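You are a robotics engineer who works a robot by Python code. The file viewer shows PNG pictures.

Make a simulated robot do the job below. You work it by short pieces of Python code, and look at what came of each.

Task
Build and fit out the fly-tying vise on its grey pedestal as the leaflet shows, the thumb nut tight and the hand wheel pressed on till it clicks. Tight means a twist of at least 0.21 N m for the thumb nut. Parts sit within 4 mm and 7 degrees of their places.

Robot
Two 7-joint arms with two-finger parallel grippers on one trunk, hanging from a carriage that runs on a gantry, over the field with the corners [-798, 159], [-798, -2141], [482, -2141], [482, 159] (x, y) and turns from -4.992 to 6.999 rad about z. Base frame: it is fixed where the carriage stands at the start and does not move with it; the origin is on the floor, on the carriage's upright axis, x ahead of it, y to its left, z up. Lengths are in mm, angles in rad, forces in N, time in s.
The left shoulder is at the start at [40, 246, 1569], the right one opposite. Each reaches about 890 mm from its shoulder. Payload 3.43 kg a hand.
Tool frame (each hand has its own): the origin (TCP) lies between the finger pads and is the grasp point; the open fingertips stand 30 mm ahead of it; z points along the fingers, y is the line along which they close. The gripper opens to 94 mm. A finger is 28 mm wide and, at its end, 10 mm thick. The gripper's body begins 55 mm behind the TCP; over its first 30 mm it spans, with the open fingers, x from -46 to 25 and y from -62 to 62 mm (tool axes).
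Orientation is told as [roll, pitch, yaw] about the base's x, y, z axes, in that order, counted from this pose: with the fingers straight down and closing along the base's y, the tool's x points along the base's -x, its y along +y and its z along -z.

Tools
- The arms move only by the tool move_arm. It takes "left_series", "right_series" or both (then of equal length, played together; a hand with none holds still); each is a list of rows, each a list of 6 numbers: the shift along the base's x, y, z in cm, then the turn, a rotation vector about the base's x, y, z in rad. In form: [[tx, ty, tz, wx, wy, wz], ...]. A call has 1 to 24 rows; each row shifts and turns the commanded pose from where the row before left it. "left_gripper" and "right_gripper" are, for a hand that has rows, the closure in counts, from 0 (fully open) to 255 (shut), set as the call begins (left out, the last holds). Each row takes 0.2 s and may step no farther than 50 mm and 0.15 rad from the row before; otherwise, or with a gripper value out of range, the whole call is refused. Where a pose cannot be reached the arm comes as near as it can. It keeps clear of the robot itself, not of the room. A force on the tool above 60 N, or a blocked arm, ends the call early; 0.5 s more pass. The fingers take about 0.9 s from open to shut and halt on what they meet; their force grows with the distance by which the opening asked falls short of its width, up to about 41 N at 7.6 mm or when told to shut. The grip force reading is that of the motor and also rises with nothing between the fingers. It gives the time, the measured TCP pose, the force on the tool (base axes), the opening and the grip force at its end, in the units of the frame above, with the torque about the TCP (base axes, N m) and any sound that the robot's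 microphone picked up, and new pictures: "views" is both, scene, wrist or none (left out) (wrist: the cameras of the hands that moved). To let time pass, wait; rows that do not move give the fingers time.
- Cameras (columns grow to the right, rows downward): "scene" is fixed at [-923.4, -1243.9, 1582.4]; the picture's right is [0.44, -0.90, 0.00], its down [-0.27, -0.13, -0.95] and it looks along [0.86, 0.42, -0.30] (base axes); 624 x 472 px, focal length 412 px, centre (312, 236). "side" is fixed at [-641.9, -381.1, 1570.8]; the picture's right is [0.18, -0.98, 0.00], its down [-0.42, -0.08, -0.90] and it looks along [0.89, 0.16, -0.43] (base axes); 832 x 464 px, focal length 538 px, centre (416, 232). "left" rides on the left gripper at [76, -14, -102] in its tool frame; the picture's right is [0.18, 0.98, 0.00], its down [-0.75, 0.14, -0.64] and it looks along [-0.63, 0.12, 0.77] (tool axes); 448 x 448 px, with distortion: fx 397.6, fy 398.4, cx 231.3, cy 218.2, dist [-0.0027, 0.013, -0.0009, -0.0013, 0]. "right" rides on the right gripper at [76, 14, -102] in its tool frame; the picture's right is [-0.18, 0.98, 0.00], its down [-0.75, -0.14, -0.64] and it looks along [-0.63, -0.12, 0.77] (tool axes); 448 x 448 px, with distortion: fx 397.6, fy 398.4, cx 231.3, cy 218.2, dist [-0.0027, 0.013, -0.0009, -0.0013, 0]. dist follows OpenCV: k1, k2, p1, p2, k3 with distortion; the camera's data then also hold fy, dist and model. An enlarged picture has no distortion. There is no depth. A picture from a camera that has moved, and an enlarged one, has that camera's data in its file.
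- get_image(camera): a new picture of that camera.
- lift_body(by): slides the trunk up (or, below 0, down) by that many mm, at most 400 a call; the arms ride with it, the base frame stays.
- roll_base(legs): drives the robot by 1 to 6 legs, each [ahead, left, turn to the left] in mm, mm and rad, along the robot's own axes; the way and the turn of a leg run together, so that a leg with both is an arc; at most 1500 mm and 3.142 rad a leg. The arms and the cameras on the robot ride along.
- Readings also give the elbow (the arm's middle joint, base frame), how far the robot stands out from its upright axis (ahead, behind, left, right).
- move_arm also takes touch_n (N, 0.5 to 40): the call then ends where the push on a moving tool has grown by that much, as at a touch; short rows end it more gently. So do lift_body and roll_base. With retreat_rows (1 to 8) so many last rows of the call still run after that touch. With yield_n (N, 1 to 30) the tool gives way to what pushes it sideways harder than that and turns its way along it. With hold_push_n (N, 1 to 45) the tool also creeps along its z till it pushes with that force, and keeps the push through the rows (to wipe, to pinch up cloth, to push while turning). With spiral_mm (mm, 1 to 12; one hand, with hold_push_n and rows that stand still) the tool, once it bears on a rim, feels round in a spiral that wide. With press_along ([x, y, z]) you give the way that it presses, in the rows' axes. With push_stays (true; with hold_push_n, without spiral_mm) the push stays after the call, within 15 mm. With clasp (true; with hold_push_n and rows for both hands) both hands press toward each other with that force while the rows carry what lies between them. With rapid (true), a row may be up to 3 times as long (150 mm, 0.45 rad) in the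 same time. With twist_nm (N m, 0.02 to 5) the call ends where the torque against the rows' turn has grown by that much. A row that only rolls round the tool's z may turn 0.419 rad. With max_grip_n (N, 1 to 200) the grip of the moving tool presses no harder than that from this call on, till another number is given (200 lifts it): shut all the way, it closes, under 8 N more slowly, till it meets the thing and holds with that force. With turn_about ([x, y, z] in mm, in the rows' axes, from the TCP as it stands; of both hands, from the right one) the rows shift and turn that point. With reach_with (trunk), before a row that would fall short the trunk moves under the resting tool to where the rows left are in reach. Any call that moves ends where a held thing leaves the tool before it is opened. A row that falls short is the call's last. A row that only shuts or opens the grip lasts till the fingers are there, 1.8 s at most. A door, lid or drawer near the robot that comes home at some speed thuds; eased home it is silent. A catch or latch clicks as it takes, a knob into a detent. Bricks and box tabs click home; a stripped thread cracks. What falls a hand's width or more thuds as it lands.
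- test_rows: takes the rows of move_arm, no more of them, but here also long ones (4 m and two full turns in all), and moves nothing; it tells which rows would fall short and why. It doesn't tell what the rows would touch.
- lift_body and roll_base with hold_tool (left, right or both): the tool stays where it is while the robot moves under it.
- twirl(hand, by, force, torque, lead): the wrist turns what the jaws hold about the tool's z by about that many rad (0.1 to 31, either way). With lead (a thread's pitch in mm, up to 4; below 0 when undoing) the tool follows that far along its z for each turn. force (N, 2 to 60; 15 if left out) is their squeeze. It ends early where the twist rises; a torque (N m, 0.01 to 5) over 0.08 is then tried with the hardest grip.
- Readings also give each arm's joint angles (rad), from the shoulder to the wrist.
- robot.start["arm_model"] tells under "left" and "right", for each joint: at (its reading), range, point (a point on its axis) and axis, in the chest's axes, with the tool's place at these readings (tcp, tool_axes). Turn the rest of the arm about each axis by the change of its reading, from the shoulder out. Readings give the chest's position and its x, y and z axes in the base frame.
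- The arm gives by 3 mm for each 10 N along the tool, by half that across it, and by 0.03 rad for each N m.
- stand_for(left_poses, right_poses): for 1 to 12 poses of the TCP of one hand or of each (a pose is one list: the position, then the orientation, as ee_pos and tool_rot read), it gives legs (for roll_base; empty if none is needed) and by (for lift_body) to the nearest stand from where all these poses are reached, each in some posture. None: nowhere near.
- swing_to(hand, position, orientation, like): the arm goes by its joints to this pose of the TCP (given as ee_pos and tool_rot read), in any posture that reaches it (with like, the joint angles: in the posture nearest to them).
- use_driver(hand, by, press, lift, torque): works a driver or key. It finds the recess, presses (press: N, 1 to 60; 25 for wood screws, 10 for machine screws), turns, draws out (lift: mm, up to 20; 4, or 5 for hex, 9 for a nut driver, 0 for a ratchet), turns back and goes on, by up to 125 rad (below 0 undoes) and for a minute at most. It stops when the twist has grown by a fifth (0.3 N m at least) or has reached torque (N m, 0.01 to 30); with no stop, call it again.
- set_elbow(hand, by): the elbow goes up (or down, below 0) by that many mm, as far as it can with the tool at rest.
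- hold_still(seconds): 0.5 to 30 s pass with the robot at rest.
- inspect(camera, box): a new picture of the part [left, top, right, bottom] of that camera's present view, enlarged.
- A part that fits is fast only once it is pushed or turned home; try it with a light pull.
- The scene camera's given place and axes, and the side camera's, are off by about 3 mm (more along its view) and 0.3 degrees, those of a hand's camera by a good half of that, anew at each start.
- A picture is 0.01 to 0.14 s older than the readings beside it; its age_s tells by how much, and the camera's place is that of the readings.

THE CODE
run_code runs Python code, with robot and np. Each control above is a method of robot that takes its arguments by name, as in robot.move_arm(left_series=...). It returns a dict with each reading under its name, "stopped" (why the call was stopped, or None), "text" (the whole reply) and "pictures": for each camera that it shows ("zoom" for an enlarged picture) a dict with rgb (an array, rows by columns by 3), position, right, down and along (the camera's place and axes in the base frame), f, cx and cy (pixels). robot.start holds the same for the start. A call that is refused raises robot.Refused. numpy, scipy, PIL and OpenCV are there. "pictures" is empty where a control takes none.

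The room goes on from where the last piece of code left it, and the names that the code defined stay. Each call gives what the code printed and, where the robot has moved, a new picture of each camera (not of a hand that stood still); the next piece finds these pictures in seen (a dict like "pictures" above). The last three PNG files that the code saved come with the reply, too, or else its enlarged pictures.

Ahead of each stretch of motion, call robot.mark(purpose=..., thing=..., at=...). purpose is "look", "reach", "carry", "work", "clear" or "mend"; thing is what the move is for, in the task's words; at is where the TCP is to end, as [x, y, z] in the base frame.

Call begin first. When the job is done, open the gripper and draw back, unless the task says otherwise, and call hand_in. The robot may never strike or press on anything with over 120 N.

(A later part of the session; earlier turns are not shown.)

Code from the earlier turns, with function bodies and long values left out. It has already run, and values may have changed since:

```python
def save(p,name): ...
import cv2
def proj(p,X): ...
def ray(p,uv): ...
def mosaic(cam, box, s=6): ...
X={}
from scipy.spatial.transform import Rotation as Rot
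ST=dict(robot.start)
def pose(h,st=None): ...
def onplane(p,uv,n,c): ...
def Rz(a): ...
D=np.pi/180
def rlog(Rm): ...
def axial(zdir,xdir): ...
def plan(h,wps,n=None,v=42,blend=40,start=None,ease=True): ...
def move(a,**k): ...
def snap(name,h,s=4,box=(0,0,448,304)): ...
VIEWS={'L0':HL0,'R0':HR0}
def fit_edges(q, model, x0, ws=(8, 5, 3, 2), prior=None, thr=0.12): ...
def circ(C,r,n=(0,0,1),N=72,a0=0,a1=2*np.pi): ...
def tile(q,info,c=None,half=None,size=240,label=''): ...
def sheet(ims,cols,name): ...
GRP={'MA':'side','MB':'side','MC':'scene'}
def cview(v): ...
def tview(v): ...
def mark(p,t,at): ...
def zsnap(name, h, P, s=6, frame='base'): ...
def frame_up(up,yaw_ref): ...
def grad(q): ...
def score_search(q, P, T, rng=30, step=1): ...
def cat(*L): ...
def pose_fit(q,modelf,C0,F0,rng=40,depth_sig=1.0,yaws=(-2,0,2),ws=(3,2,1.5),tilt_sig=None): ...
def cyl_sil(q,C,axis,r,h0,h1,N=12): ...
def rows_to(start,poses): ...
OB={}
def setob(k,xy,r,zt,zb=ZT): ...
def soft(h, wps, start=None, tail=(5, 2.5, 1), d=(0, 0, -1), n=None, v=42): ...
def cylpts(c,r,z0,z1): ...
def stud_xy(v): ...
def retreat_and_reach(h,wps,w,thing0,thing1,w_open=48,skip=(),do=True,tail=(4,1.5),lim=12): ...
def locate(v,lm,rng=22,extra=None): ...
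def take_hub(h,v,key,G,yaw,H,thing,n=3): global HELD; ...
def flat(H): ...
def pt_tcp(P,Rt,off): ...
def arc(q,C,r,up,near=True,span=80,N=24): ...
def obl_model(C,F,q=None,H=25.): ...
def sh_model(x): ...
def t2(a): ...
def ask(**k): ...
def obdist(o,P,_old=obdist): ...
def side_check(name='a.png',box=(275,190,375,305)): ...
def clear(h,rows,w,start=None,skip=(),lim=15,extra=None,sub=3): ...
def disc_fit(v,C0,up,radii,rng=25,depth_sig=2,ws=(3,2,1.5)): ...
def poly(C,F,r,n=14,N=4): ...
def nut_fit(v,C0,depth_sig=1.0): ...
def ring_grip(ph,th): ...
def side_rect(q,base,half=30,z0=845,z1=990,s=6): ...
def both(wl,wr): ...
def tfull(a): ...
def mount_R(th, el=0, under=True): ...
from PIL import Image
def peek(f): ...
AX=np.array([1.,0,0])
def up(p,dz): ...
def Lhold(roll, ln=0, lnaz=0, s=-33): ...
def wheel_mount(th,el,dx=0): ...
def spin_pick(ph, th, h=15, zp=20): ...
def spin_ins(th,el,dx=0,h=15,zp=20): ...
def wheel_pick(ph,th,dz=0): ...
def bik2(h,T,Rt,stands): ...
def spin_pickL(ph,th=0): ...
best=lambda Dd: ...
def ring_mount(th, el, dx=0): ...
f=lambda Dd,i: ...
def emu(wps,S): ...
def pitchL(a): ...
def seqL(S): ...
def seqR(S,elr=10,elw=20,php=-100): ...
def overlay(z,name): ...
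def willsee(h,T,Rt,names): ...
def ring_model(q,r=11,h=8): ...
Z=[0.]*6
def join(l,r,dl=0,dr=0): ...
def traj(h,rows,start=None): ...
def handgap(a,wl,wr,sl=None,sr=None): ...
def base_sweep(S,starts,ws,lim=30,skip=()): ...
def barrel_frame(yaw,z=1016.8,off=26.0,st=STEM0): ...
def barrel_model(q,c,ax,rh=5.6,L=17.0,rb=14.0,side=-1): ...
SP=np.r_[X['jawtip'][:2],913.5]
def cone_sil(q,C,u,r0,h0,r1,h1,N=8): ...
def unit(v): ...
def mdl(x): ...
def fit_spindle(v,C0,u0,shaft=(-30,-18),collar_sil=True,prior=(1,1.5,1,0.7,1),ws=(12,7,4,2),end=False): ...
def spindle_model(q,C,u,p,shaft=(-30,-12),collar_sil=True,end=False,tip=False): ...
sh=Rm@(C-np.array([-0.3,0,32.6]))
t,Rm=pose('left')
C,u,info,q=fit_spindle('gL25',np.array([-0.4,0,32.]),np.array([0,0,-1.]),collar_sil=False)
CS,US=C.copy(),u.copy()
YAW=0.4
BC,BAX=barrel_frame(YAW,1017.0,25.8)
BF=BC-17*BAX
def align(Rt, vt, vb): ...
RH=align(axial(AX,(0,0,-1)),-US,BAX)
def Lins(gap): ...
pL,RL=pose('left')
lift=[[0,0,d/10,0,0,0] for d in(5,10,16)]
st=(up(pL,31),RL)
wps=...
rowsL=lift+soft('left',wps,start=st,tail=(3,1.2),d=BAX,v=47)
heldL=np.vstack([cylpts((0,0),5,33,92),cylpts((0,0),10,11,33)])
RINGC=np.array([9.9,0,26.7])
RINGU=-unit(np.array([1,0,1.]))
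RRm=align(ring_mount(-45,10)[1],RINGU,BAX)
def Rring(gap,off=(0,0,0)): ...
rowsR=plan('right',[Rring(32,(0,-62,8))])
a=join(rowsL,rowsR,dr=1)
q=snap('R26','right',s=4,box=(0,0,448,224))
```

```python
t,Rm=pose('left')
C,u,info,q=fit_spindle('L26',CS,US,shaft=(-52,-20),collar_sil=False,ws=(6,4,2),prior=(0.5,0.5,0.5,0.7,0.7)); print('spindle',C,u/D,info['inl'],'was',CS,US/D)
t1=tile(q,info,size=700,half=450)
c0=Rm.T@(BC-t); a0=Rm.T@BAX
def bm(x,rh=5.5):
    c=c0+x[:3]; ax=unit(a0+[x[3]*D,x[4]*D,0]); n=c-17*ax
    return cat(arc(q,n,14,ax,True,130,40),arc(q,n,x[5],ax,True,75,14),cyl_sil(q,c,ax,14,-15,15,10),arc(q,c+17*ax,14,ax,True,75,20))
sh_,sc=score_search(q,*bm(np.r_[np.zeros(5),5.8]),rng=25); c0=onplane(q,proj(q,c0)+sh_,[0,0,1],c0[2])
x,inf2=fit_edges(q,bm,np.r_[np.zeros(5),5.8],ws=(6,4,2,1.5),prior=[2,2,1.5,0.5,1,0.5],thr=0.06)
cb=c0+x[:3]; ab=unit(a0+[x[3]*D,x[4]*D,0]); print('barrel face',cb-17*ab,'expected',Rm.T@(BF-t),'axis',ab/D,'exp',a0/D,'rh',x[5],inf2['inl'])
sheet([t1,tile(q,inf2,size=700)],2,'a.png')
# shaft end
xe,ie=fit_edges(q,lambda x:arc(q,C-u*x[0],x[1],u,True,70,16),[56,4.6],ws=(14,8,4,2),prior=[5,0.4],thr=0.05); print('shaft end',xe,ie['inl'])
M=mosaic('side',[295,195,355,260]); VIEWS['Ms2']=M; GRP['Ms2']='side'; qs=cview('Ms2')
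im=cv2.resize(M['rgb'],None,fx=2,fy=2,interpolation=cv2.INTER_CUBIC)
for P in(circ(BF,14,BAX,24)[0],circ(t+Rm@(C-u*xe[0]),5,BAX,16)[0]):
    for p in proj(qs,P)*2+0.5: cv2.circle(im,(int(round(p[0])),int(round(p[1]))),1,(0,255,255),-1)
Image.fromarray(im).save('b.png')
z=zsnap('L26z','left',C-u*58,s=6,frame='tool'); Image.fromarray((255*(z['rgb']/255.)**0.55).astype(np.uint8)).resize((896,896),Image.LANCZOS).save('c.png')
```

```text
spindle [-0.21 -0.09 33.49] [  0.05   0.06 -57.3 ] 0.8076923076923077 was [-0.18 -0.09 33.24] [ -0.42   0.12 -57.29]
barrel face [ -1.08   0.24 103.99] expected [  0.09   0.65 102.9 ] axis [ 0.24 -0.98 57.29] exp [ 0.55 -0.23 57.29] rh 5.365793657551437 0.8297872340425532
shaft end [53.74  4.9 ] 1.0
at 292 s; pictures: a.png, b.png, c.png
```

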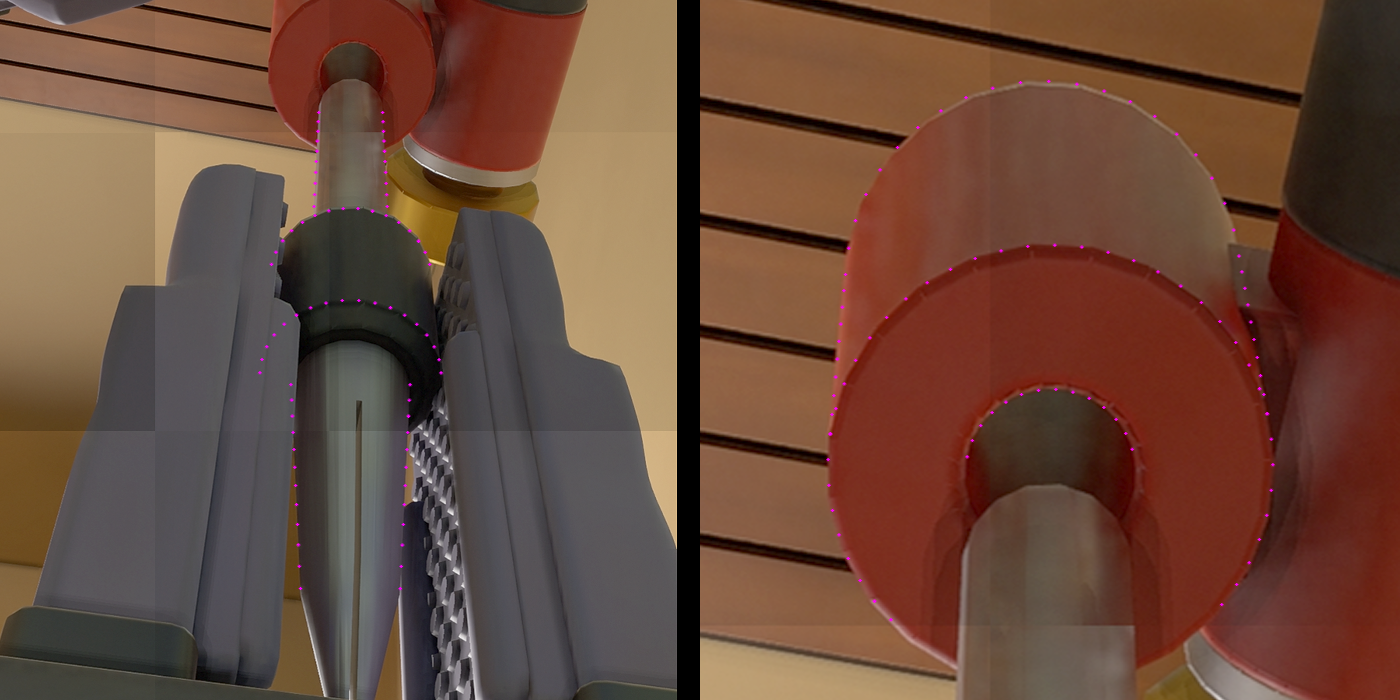

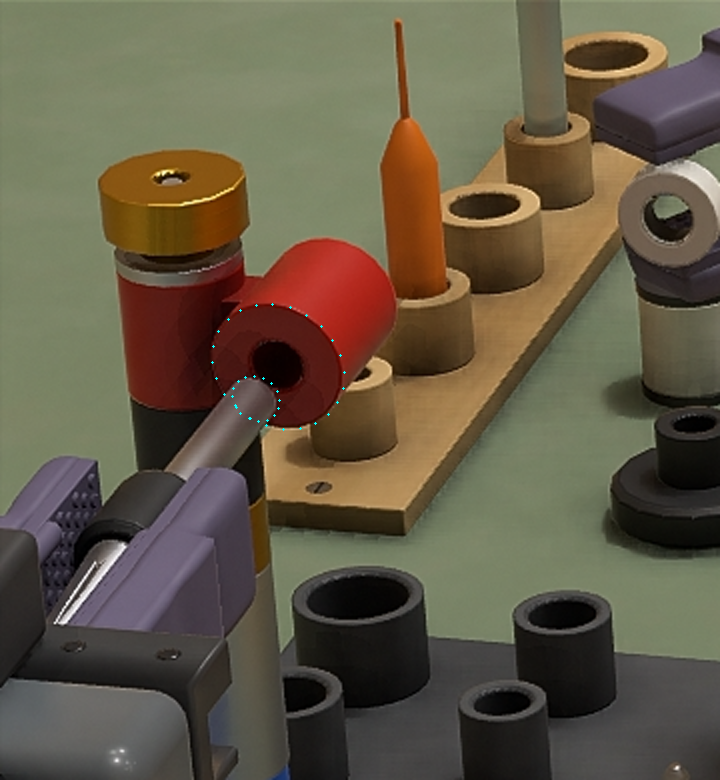

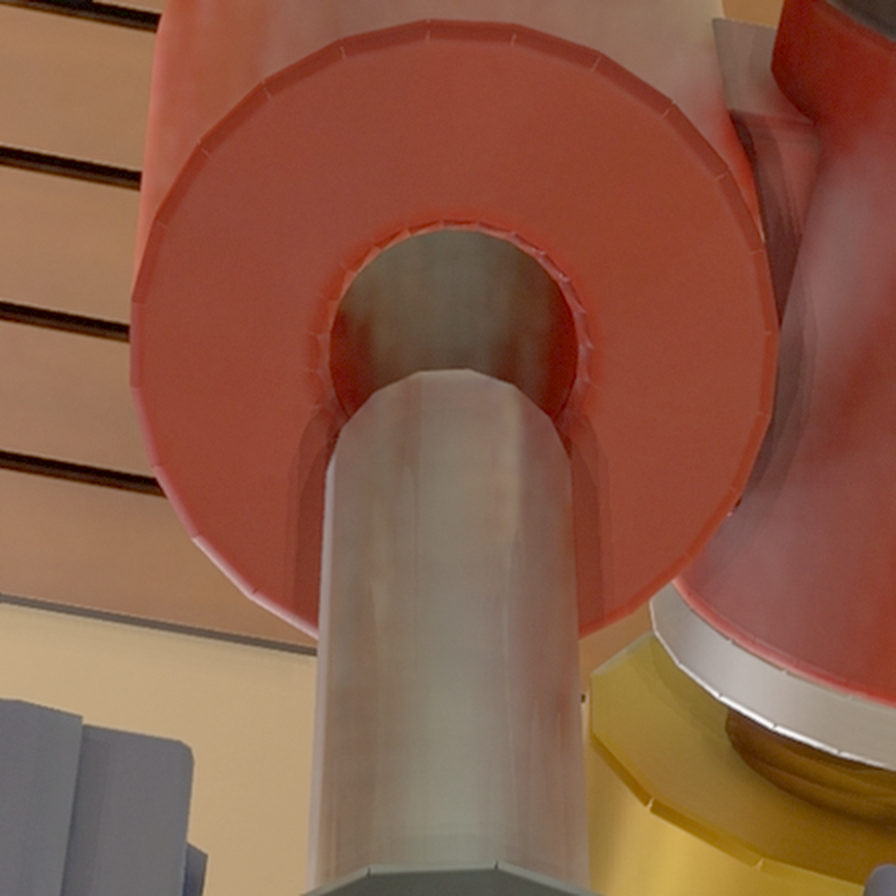

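```python
qs=cview('Ms2')
xb,ib=fit_edges(qs,lambda x:(lambda c,ax:cat(arc(qs,c-17*ax,14,ax,True,110,30),circ(c-17*ax,5.3,ax,20),cyl_sil(qs,c,ax,14,-15,15,10),arc(qs,c+17*ax,14,ax,True,75,20)))(BC+[0,x[0],x[1]],Rz(x[2]*D)@BAX),[0,0,0],ws=(3,2,1.5),prior=[1,1,2],thr=0.06)
print('barrel side',xb,ib['inl'])
E0=t+Rm@(C-u*53.7); ub=Rm@u
xs,is_=fit_edges(qs,lambda x:cat(arc(qs,E0+[0,x[0],x[1]],4.95,ub,True,85,16),cyl_sil(qs,E0+[0,x[0],x[1]],ub,4.95,2,32,12)),[0,0],ws=(4,3,2,1.5),prior=[2,2],thr=0.05)
print('shaft side',xs,is_['inl'])
Es=E0+[0,xs[0],xs[1]]; Bs=BF+[0,xb[0],xb[1]]; dS=Es-Bs; rS=unit(Es-qs['position'])
dL=Rm@((C-u*xe[0])-(cb-17*ab)); rL=unit(Rm@((C-u*xe[0])-q['position']))
print('side says',dS,'left says',dL)
A_=np.c_[rS,-rL]; s_=np.linalg.lstsq(A_,dL-dS,rcond=None)[0]; print(s_,dS+s_[0]*rS,dL+s_[1]*rL)
sheet([tile(qs,ib,size=600),tile(qs,is_,size=600)],2,'a.png')
```

```text
barrel side [ 0.36  0.16 -0.2 ] 0.8555555555555555
shaft side [ 0.77 -0.38] 0.95
side says [-15.7   -0.56  -0.34] left says [-16.74  -0.57  -0.98]
[0.28 1.39] [-15.46  -0.46  -0.45] [-15.46  -0.46  -0.46]
at 292 s; pictures: a.png
```

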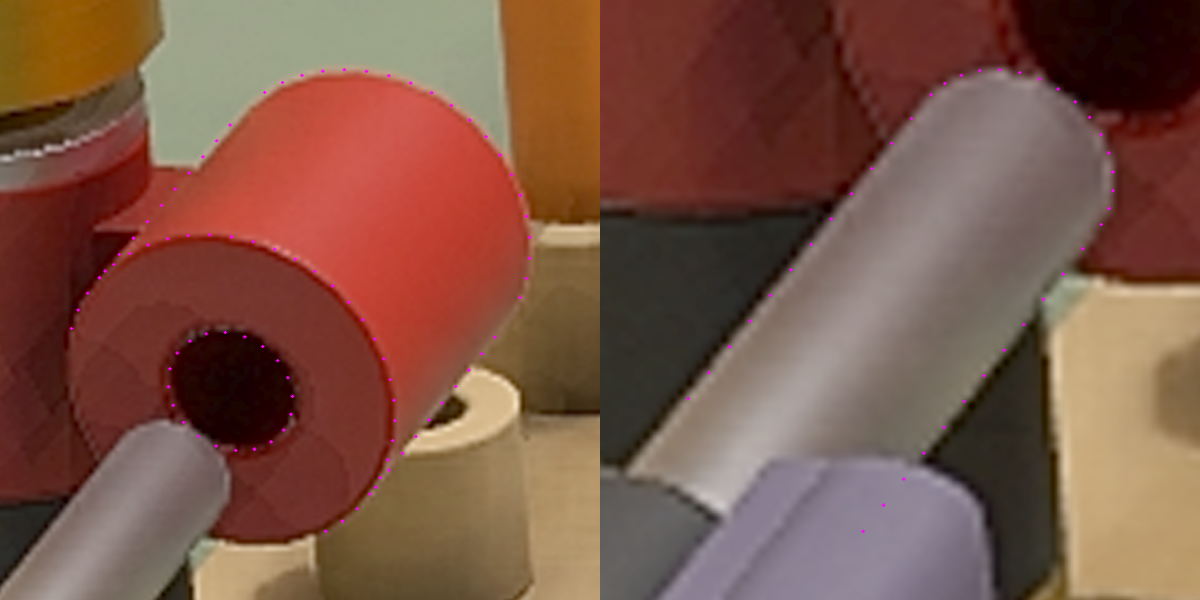

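```python
BAX=Rz(0.15*D)@AX; BF=BF+[0,0.3,0.1]; BC=BF+17*BAX
dirn=-(Rm@unit(u+US)); print('shaft dir deg',dirn/D)
Rn=align(Rm,-unit(u+US),BAX); Et=C-u*53.7
p1=t+Rm@Et+[0,0.46,0.45]-Rn@Et
steps=[4,4,3,2,2,2,3,8,9,9,9,8,2.5,1.5,1,1,0.7]; cs=np.cumsum(steps)
rows=rows_to((t,Rm),[(p1+BAX*s,Rn) for s in cs]); print(np.round(rows[0],4),cs[-1])
print(tfull({'left_series':rows}))
mark('carry','jaw spindle',p1+BAX*cs[-1]); r=move({'left_series':rows},touch_n=6)
print(pose('left')[0]-(p1+BAX*cs[-1]))
q=snap('R27','right',s=4,box=(112,0,336,112)); save(q,'b.png')
M=mosaic('side',[295,195,355,260]); VIEWS['Ms3']=M; GRP['Ms3']='side'; Image.fromarray(M['rgb']).resize((720,780),Image.LANCZOS).save('a.png')
z=zsnap('L27z','left',C,s=4,frame='tool'); Image.fromarray((255*(z['rgb']/255.)**0.55).astype(np.uint8)).resize((672,672),Image.LANCZOS).save('c.png')
```

```text
shaft dir deg [57.29  0.54  0.37]
[ 0.4   0.11  0.1  -0.    0.01 -0.01] 69.7
OK
t 296.4 stopped: None
  left [452.0, 73.7, 1016.9] [-0.978, -1.568, 0.978] F [-0.7, -0.5, -1.5] T [0.0, 0.04, -0.02] open 19.0 40.9 q [-0.129, 0.766, -1.567, 1.499, 1.045, 0.623, 0.614]
  > left joints allow a turn about the tool's z of: [3.665, -3.665]
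  > stops so far: 1
[-0.69  1.26 -0.21]
at 296 s; pictures: scene, left, side, b.png, a.png, c.png
```

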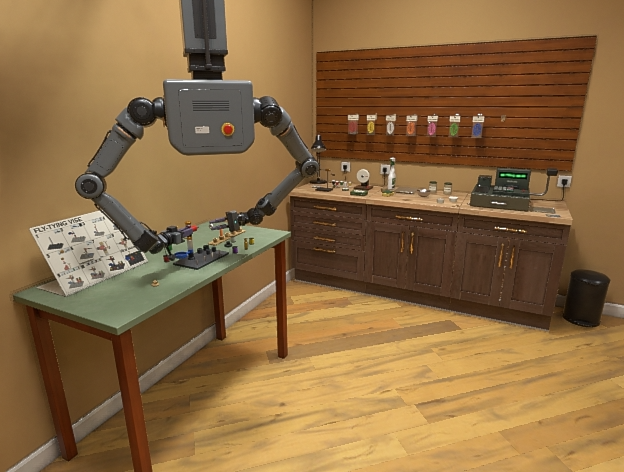

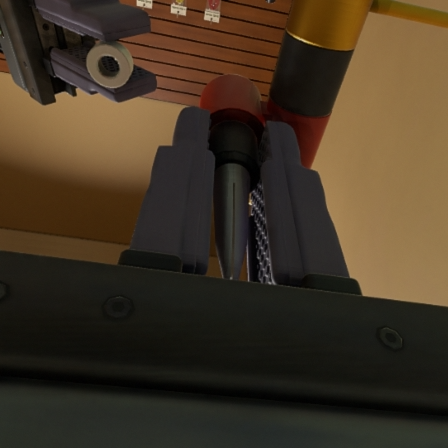

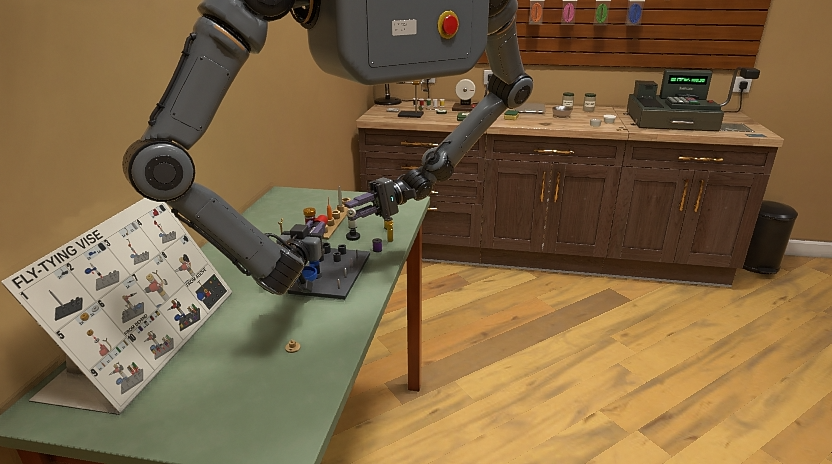

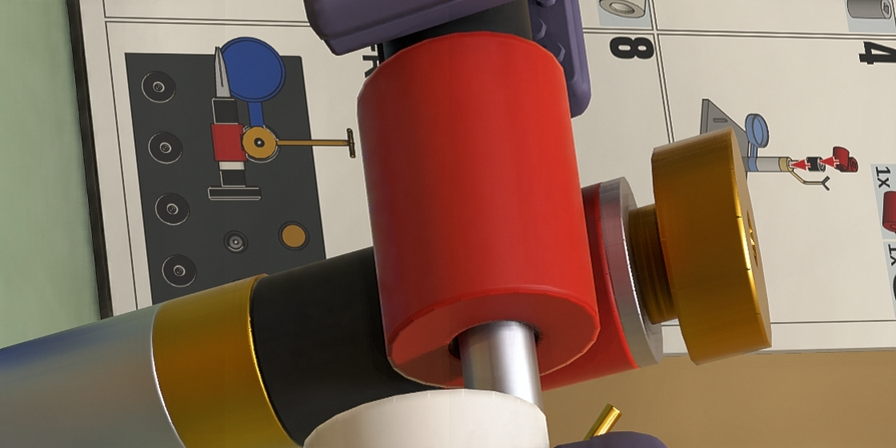

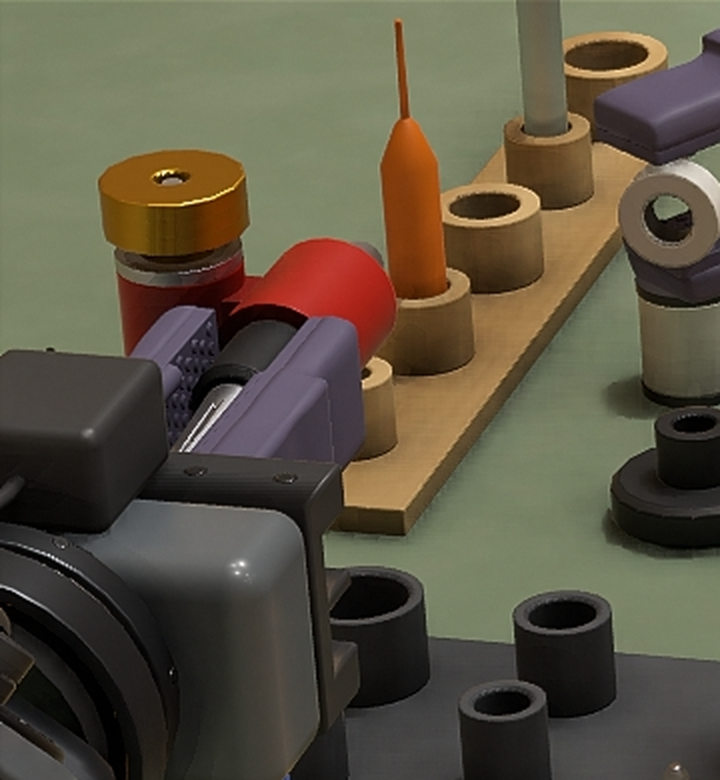

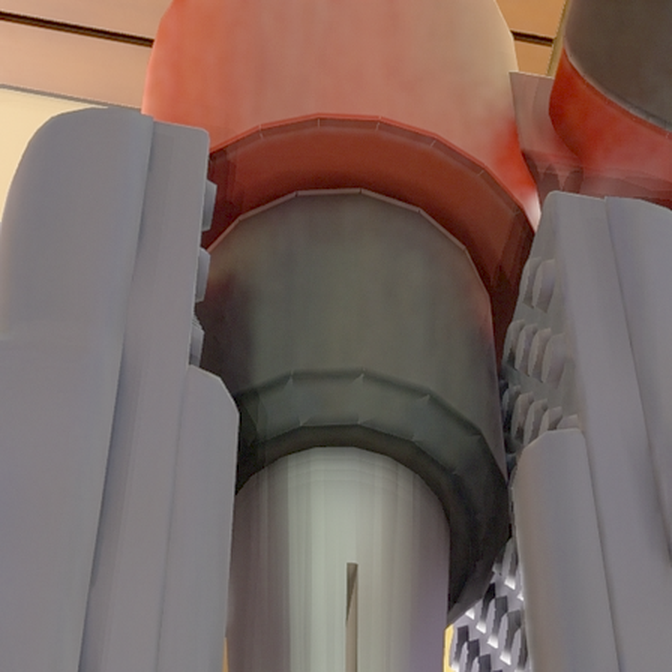

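```python
q=tview('L27z')
x1,i1=fit_edges(q,lambda x:arc(q,C-u*x[0]+[0,x[1],0],9.94,u,True,55,16),[0,0],ws=(5,3,2),prior=[2,1],thr=0.05)
x2,i2=fit_edges(q,lambda x:arc(q,C-u*x[0]+[0,x[1],0],13.9,u,True,50,16),[1.0,0],ws=(6,3,2),prior=[2,1],thr=0.05)
print('collar',x1,'barrel',x2,'gap',x2[0]-x1[0]); ims=[tile(q,i1,size=450,half=150),tile(q,i2,size=450,half=150)]
# right camera: barrel and ring in the right tool frame
tR,RRn=pose('right'); q=tview('R26'); c0=RRn.T@(BC-tR); a0=RRn.T@BAX
def bmR(q,c,ax): return cat(circ(c+17*ax,13.9,ax,40),circ(c+17*ax,6.0,ax,16),cyl_sil(q,c,ax,14,-15,15,10),arc(q,c-17*ax,13.9,ax,True,75,20))
sh_,sc=score_search(q,*bmR(q,c0,a0),rng=25); c1=onplane(q,proj(q,c0)+sh_,q['along'],q['along']@c0)
x,i3=fit_edges(q,lambda x:bmR(q,c1+x[:3],unit(a0+np.cross(x[3:6]*D,a0))),np.zeros(6),ws=(6,4,2,1.5),prior=[3,3,3,1,1,1],thr=0.06)
cbR=c1+x[:3]; abR=unit(a0+np.cross(x[3:6]*D,a0)); print('barrel centre seen by R, base',tR+RRn@cbR,'model',BC,'axis',RRn@abR/D,i3['inl'])
Cr,Fr,i4=pose_fit(q,ring_model(q),RINGC,frame_up(RINGU,[0,1,0]),rng=12,depth_sig=1,yaws=(0,),ws=(5,3,2),tilt_sig=2)
print('ring top',Cr,'up',Fr[:,2],'base dir',RRn@Fr[:,2]/D,i4['inl'])
sheet(ims+[tile(q,i3,size=450),tile(q,i4,size=450)],2,'a.png')
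ringlead=tR+RRn@(Cr-8*Fr[:,2]); print('ring lead face (base)',ringlead,' rel. barrel centre',RRn@(Cr-8*Fr[:,2]-cbR))
# the same from the left camera and the side camera
tL,RLn=pose('left'); z=zsnap('L27r','left',ringlead,s=5); ql=tview('L27r'); r0=RLn.T@(ringlead-tL); aL=RLn.T@BAX
Cl,Fl,i5=pose_fit(ql,lambda C_,F_:cat(circ(C_,10.9,F_[:,2],48)),r0,frame_up(aL,[1,0,0]),rng=30,depth_sig=0.5,yaws=(0,),ws=(5,3,2))
print('left cam: ring rel. collar face',RLn@(Cl-C),'-> rel. barrel centre',RLn@(Cl-C)-(17+x2[0]-x1[0])*BAX,i5['inl'])
qs=cview('Ms2'); xs,i6=fit_edges(qs,lambda x:cat(circ(ringlead+[0,x[0],x[1]],10.9,BAX,40)[0:2],circ(ringlead+[0,x[0],x[1]],5.5,BAX,20)),[0,0],ws=(5,3,2),prior=[3,3],thr=0.06)
print('side cam: rel. barrel centre',ringlead+[0,xs[0],xs[1]]-(Bs+17*BAX),i6['inl'])
sheet([tile(ql,i5,size=450),tile(qs,i6,size=450)],2,'b.png')
```

```text
collar [0.58 0.02] barrel [1.95 0.14] gap 1.3736728062958543
barrel centre seen by R, base [ 500.91   73.08 1017.93] model [ 502.88   73.33 1017.1 ] axis [57.3   0.21  0.04] 0.8645833333333334
ring top [ 9.73 -0.16 26.83] up [-0.72  0.   -0.7 ] base dir [57.28  1.19 -0.01] 0.8229166666666666
ring lead face (base) [ 553.55   11.39 1025.28]  rel. barrel centre [ 52.63 -61.69   7.34]
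left cam: ring rel. collar face [ 69.4  -62.15   6.63] -> rel. barrel centre [ 51.03 -62.2    6.63] 0.9375
side cam: rel. barrel centre [ 50.66 -63.     8.63] 0.7
at 296 s; pictures: a.png, b.png
```

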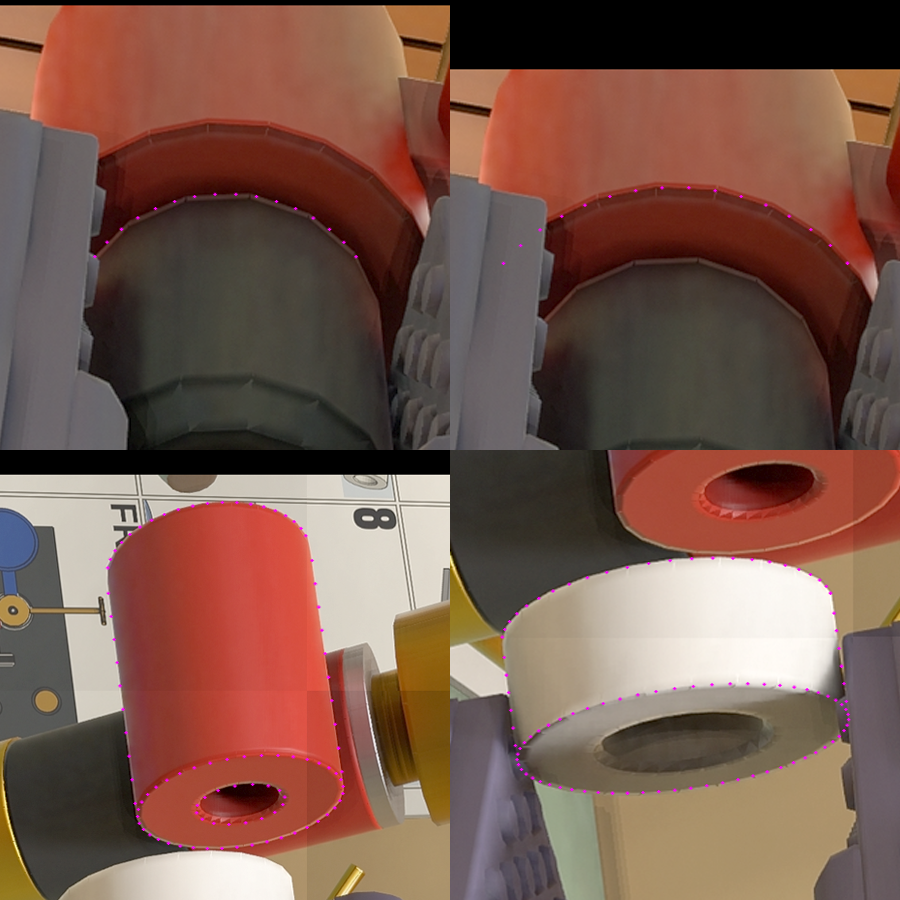

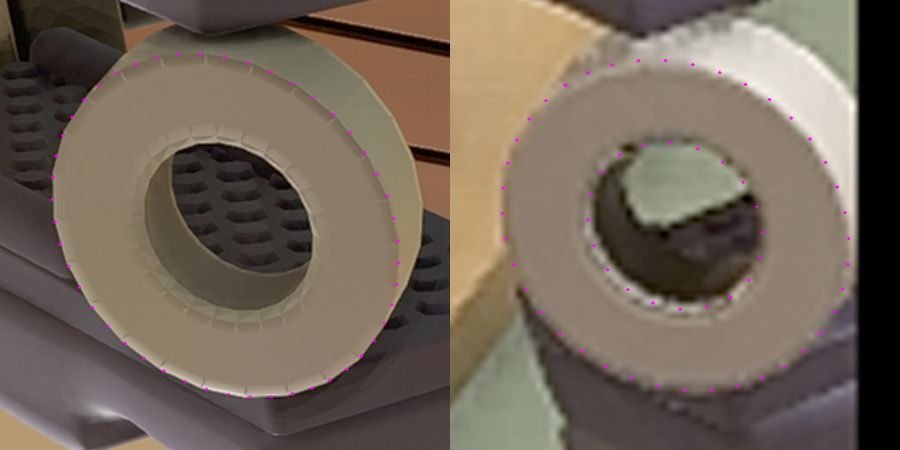

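```python
mark('work','jaw spindle',tL+1.4*BAX)
r=move({'left_series':[[0.06,0,0,0,0,0],[0.05,0,0,0,0,0],[0.04,0,0,0,0,0],Z,Z]},touch_n=3); print(r.get('left_mean force'))
z=zsnap('L28z','left',C,s=4,frame='tool'); q=tview('L28z')
x1,i1=fit_edges(q,lambda x:arc(q,C-u*x[0]+[0,x[1],0],9.94,u,True,55,16),[0.5,0],ws=(5,3,2),prior=[2,1],thr=0.05)
x2,i2=fit_edges(q,lambda x:arc(q,C-u*x[0]+[0,x[1],0],13.9,u,True,50,16),[0.8,0],ws=(5,3,2),prior=[2,1],thr=0.05)
print('gap',x2[0]-x1[0],x1,x2)
RINGC=Cr.copy(); RINGU=unit(Fr[:,2]+RINGU); LEAD=RINGC-8*RINGU
tR,RRn=pose('right'); rel=np.array([52.6,-62.2,7.4]); BCr=tR+RRn@LEAD-rel
Rn=align(RRn,RINGU,BAX)
def Rr(d,off=(0,0,0)): return BCr+d*BAX+np.array(off,float)-Rn@LEAD,Rn
rows=soft('right',[(Rr(51,(0,-12,1))[0],Rn,15),Rr(44)],tail=(2,1),d=-BAX,v=25); print(len(rows))
OB['shaft']=('c',BC+17*BAX,BC+39*BAX,5)
c=clear('right',rows,21,lim=15,extra=circ(LEAD,11,RINGU,24)[0]); ok=tfull({'right_series':rows}); print(ok,c)
if ok=='OK' and c>0:
    mark('carry','white ring',Rr(44)[0]); r=move({'right_series':rows}); print(pose('right')[0]-Rr(44)[0])
    q=snap('R28','right',s=4,box=(168,0,280,200)); save(q,'a.png')
    z=zsnap('L28r','left',BC+44*BAX,s=5); Image.fromarray((255*(z['rgb']/255.)**0.6).astype(np.uint8)).save('b.png')
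    M=mosaic('side',[295,195,355,260]); VIEWS['Ms4']=M; GRP['Ms4']='side'; Image.fromarray(M['rgb']).resize((720,780),Image.LANCZOS).save('c.png')
```

```text
t 297.8 stopped: stopped in row 4 (left hand): the force on the tool changed by as much as was asked; the commanded pose now lies on the row's line, as far along as the tool got
  left [452.1, 73.8, 1016.6] [-1.467, -1.57, 1.468] F [-1.8, -0.8, -0.5] T [0.01, 0.03, -0.1] open 19.0 41.2 q [-0.131, 0.763, -1.564, 1.496, 1.045, 0.625, 0.616]
  > left joints allow a turn about the tool's z of: [3.665, -3.665]
  > stops so far: 1
  > stopped in row 4 (left hand): the force on the tool changed by as much as was asked; the commanded pose now lies on the row's line, as far along as the tool got
None
gap 0.8521004303783337 [0.58 0.01] [ 1.43 -0.01]
6
close: {('held', 'shaft'): (6.0, 6), ('finger', 'shaft'): (7.3, 6)}
OK 6.0
t 299.2 stopped: None
  right [581.3, 61.9, 1020.2] [1.449, 0.122, 0.78] F [-0.6, 0.2, -0.1] T [0.01, -0.02, 0.0] open 20.9 23.3 q [0.445, 0.602, -1.611, 1.478, -0.033, 0.59, 2.098]
  > right joints allow a turn about the tool's z of: [1.745, -5.585]
  > stops so far: 1
[2.64 0.2  0.11]
at 299 s; pictures: scene, right, left, side, a.png, b.png, c.png
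```

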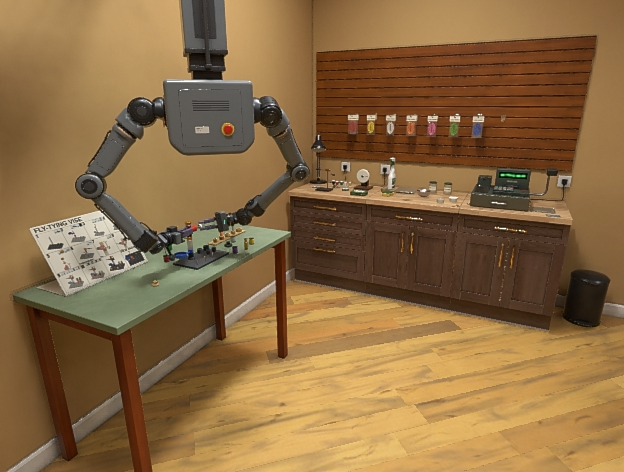

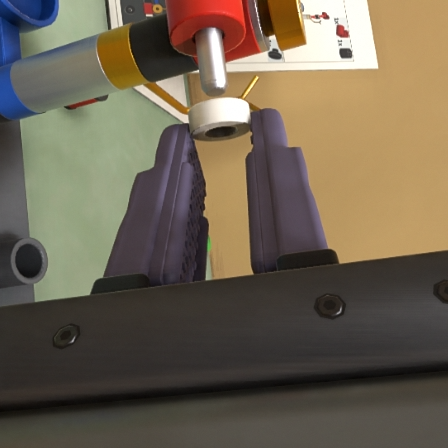

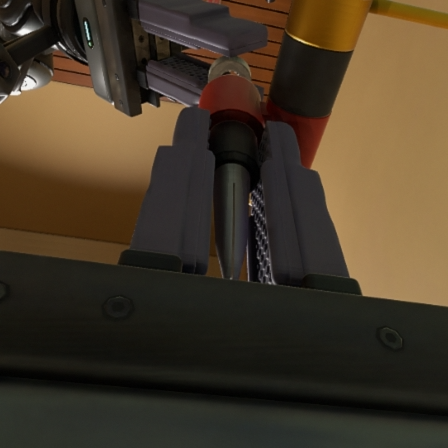

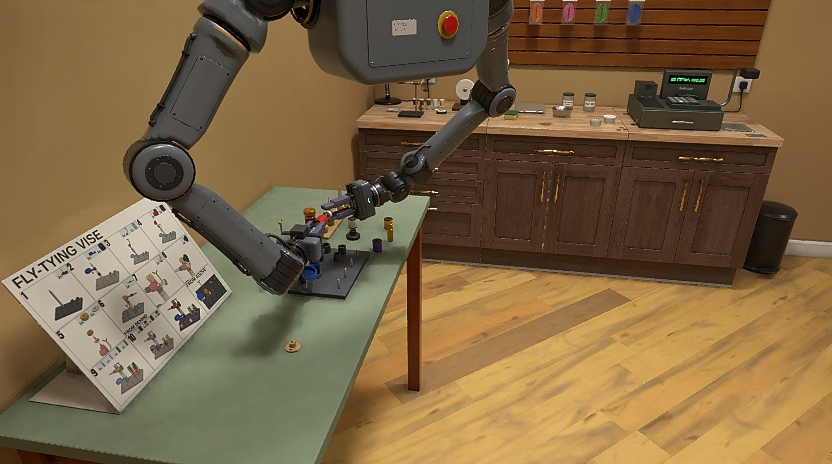

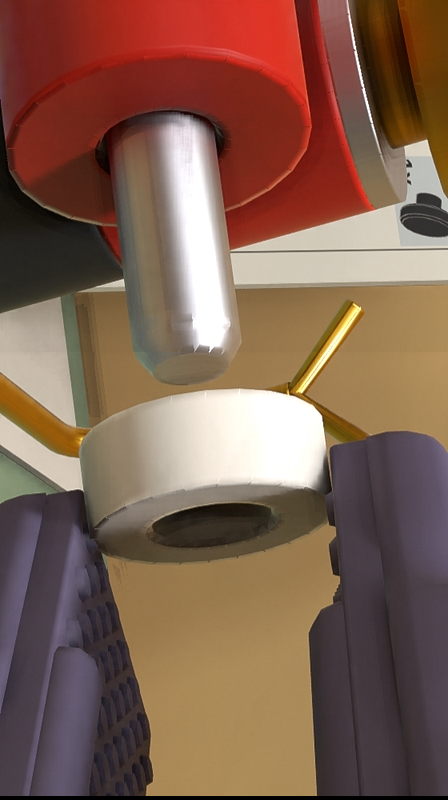

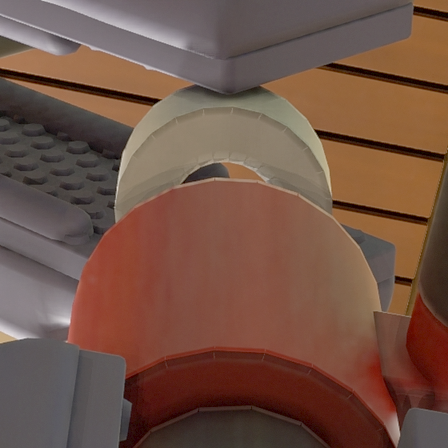

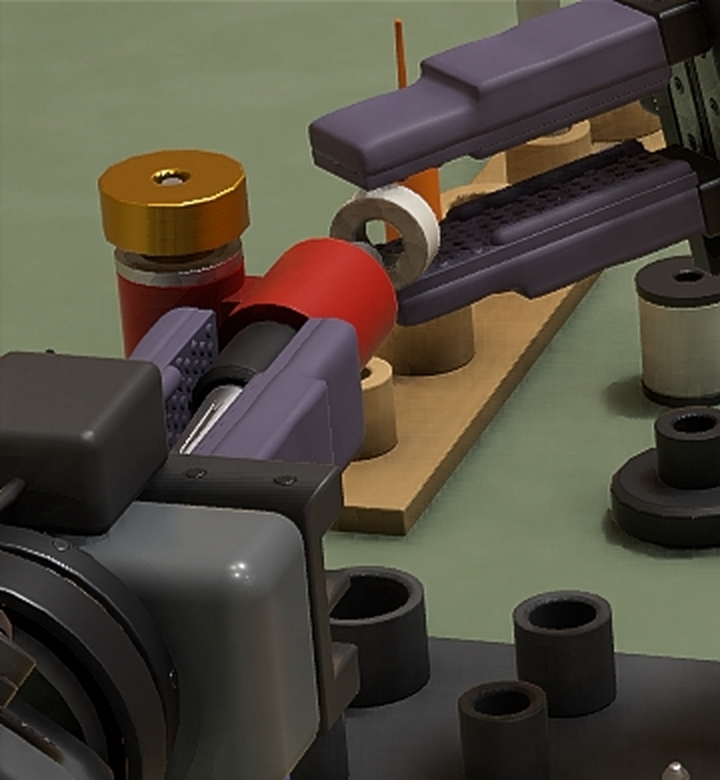

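```python
tR,RRn=pose('right'); q=tview('R28'); c0=RRn.T@(BCr-tR); a0=RRn.T@BAX
def bmR2(q,c,ax,le=36.5): return cat(arc(q,c+17*ax,13.9,ax,True,100,24),arc(q,c+17*ax,13.9,ax,False,60,12),cyl_sil(q,c,ax,14,8,15,5),cyl_sil(q,c,ax,4.95,24,35,10))
sh_,sc=score_search(q,*bmR2(q,c0,a0),rng=25); c1=onplane(q,proj(q,c0)+sh_,q['along'],q['along']@c0)
x,i3=fit_edges(q,lambda x:bmR2(q,c1+x[:3],unit(a0+np.cross(x[3:6]*D,a0))),np.zeros(6),ws=(6,4,2,1.5),prior=[2,2,2,.4,.4,.4],thr=0.06)
cbR=c1+x[:3]; abR=unit(a0+np.cross(x[3:6]*D,a0))
xe,ie=fit_edges(q,lambda x:arc(q,cbR+abR*x[0],x[1],abR,False,70,14),[39.5,3.4],ws=(12,6,3,2),prior=[4,0.6],thr=0.05); print('shaft end from barrel centre',xe)
Cr,Fr,i4=pose_fit(q,ring_model(q),RINGC,frame_up(RINGU,[0,1,0]),rng=8,depth_sig=0.5,yaws=(0,),ws=(4,3,2),tilt_sig=1)
dR=RRn@(Cr-8*Fr[:,2]-cbR); rR=unit(RRn@(Cr-q['position'])); print('R cam: lead rel barrel centre',dR,'ring moved',Cr-RINGC)
tL,RLn=pose('left'); ql=tview('L28r'); aL=RLn.T@BAX; cL=C+aL*17.8
xb,ib=fit_edges(ql,lambda x:cat(arc(ql,cL+x-17*aL,13.9,aL,True,50,14),arc(ql,cL+x+17*aL,13.9,aL,True,80,20),cyl_sil(ql,cL+x,aL,14,-8,15,8)),np.zeros(3),ws=(5,3,2),prior=[0.5,0.5,0.5],thr=0.05)
r0=cL+xb+RLn.T@dR
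xr,ir=fit_edges(ql,lambda x:cat(arc(ql,r0+[x[0],x[1],0],10.9,aL,True,85,20),arc(ql,r0+[x[0],x[1],8],10.9,aL,True,70,16)),np.zeros(2),ws=(8,5,3,2),prior=[2,2],thr=0.05)
dL=dR+RLn@np.r_[xr,0]; print('L cam',dL,xb)
sheet([tile(q,i3,size=450),tile(q,ie,size=450,half=120),tile(ql,ib,size=450,half=220),tile(ql,ir,size=450,half=220)],2,'a.png')
```

```text
shaft end from barrel centre [35.25 11.99]
R cam: lead rel barrel centre [44.8  -0.39  0.41] ring moved [ 0.03 -0.01 -0.05]
L cam [44.8  -0.22  0.38] [-0.05 -0.35  0.44]
at 299 s; pictures: a.png
```

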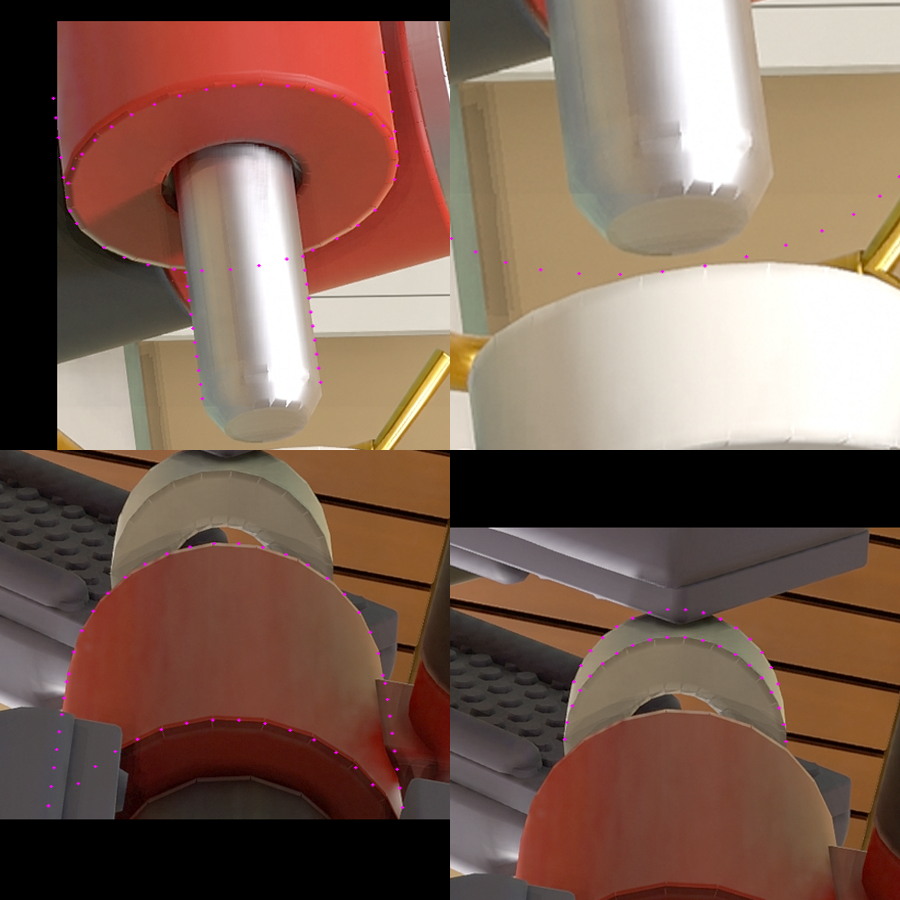

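```python
q=tview('R28'); d=ray(q,(197,366)); A_=np.c_[abR,-d]; s_=np.linalg.lstsq(A_,q['position']-cbR,rcond=None)[0]; print('shaft end from barrel centre',s_[0]); SHEND=s_[0]
steps=[3,2,2,2,3,5,5,3,1.5,1,0.8]; cs=np.cumsum(steps); p1=tR+[0,0.35,-0.4]
rows=rows_to((tR,RRn),[(p1-BAX*s,RRn) for s in cs])
mark('carry','white ring',p1-BAX*cs[-1]); r=move({'right_series':rows},touch_n=4); print(pose('right')[0]-(p1-BAX*cs[-1]),ST['left_wrist_force'])
q=snap('R29','right',s=4,box=(168,0,280,200)); save(q,'a.png')
z=zsnap('L29r','left',BC+22*BAX,s=5); Image.fromarray((255*(z['rgb']/255.)**0.6).astype(np.uint8)).save('b.png')
```

```text
shaft end from barrel centre 37.76788465405106
t 301.6 stopped: None
  right [553.0, 63.1, 1019.3] [1.451, 0.121, 0.78] F [1.6, -0.6, 0.9] T [-0.01, 0.0, -0.03] open 20.9 23.5 q [0.414, 0.571, -1.614, 1.491, -0.021, 0.545, 2.072]
  > right joints allow a turn about the tool's z of: [1.745, -5.585]
  > stops so far: 1
[-0.    0.92 -0.5 ] [-2.1, -0.6, -1.1]
at 302 s; pictures: scene, right, left, side, a.png, b.png
```

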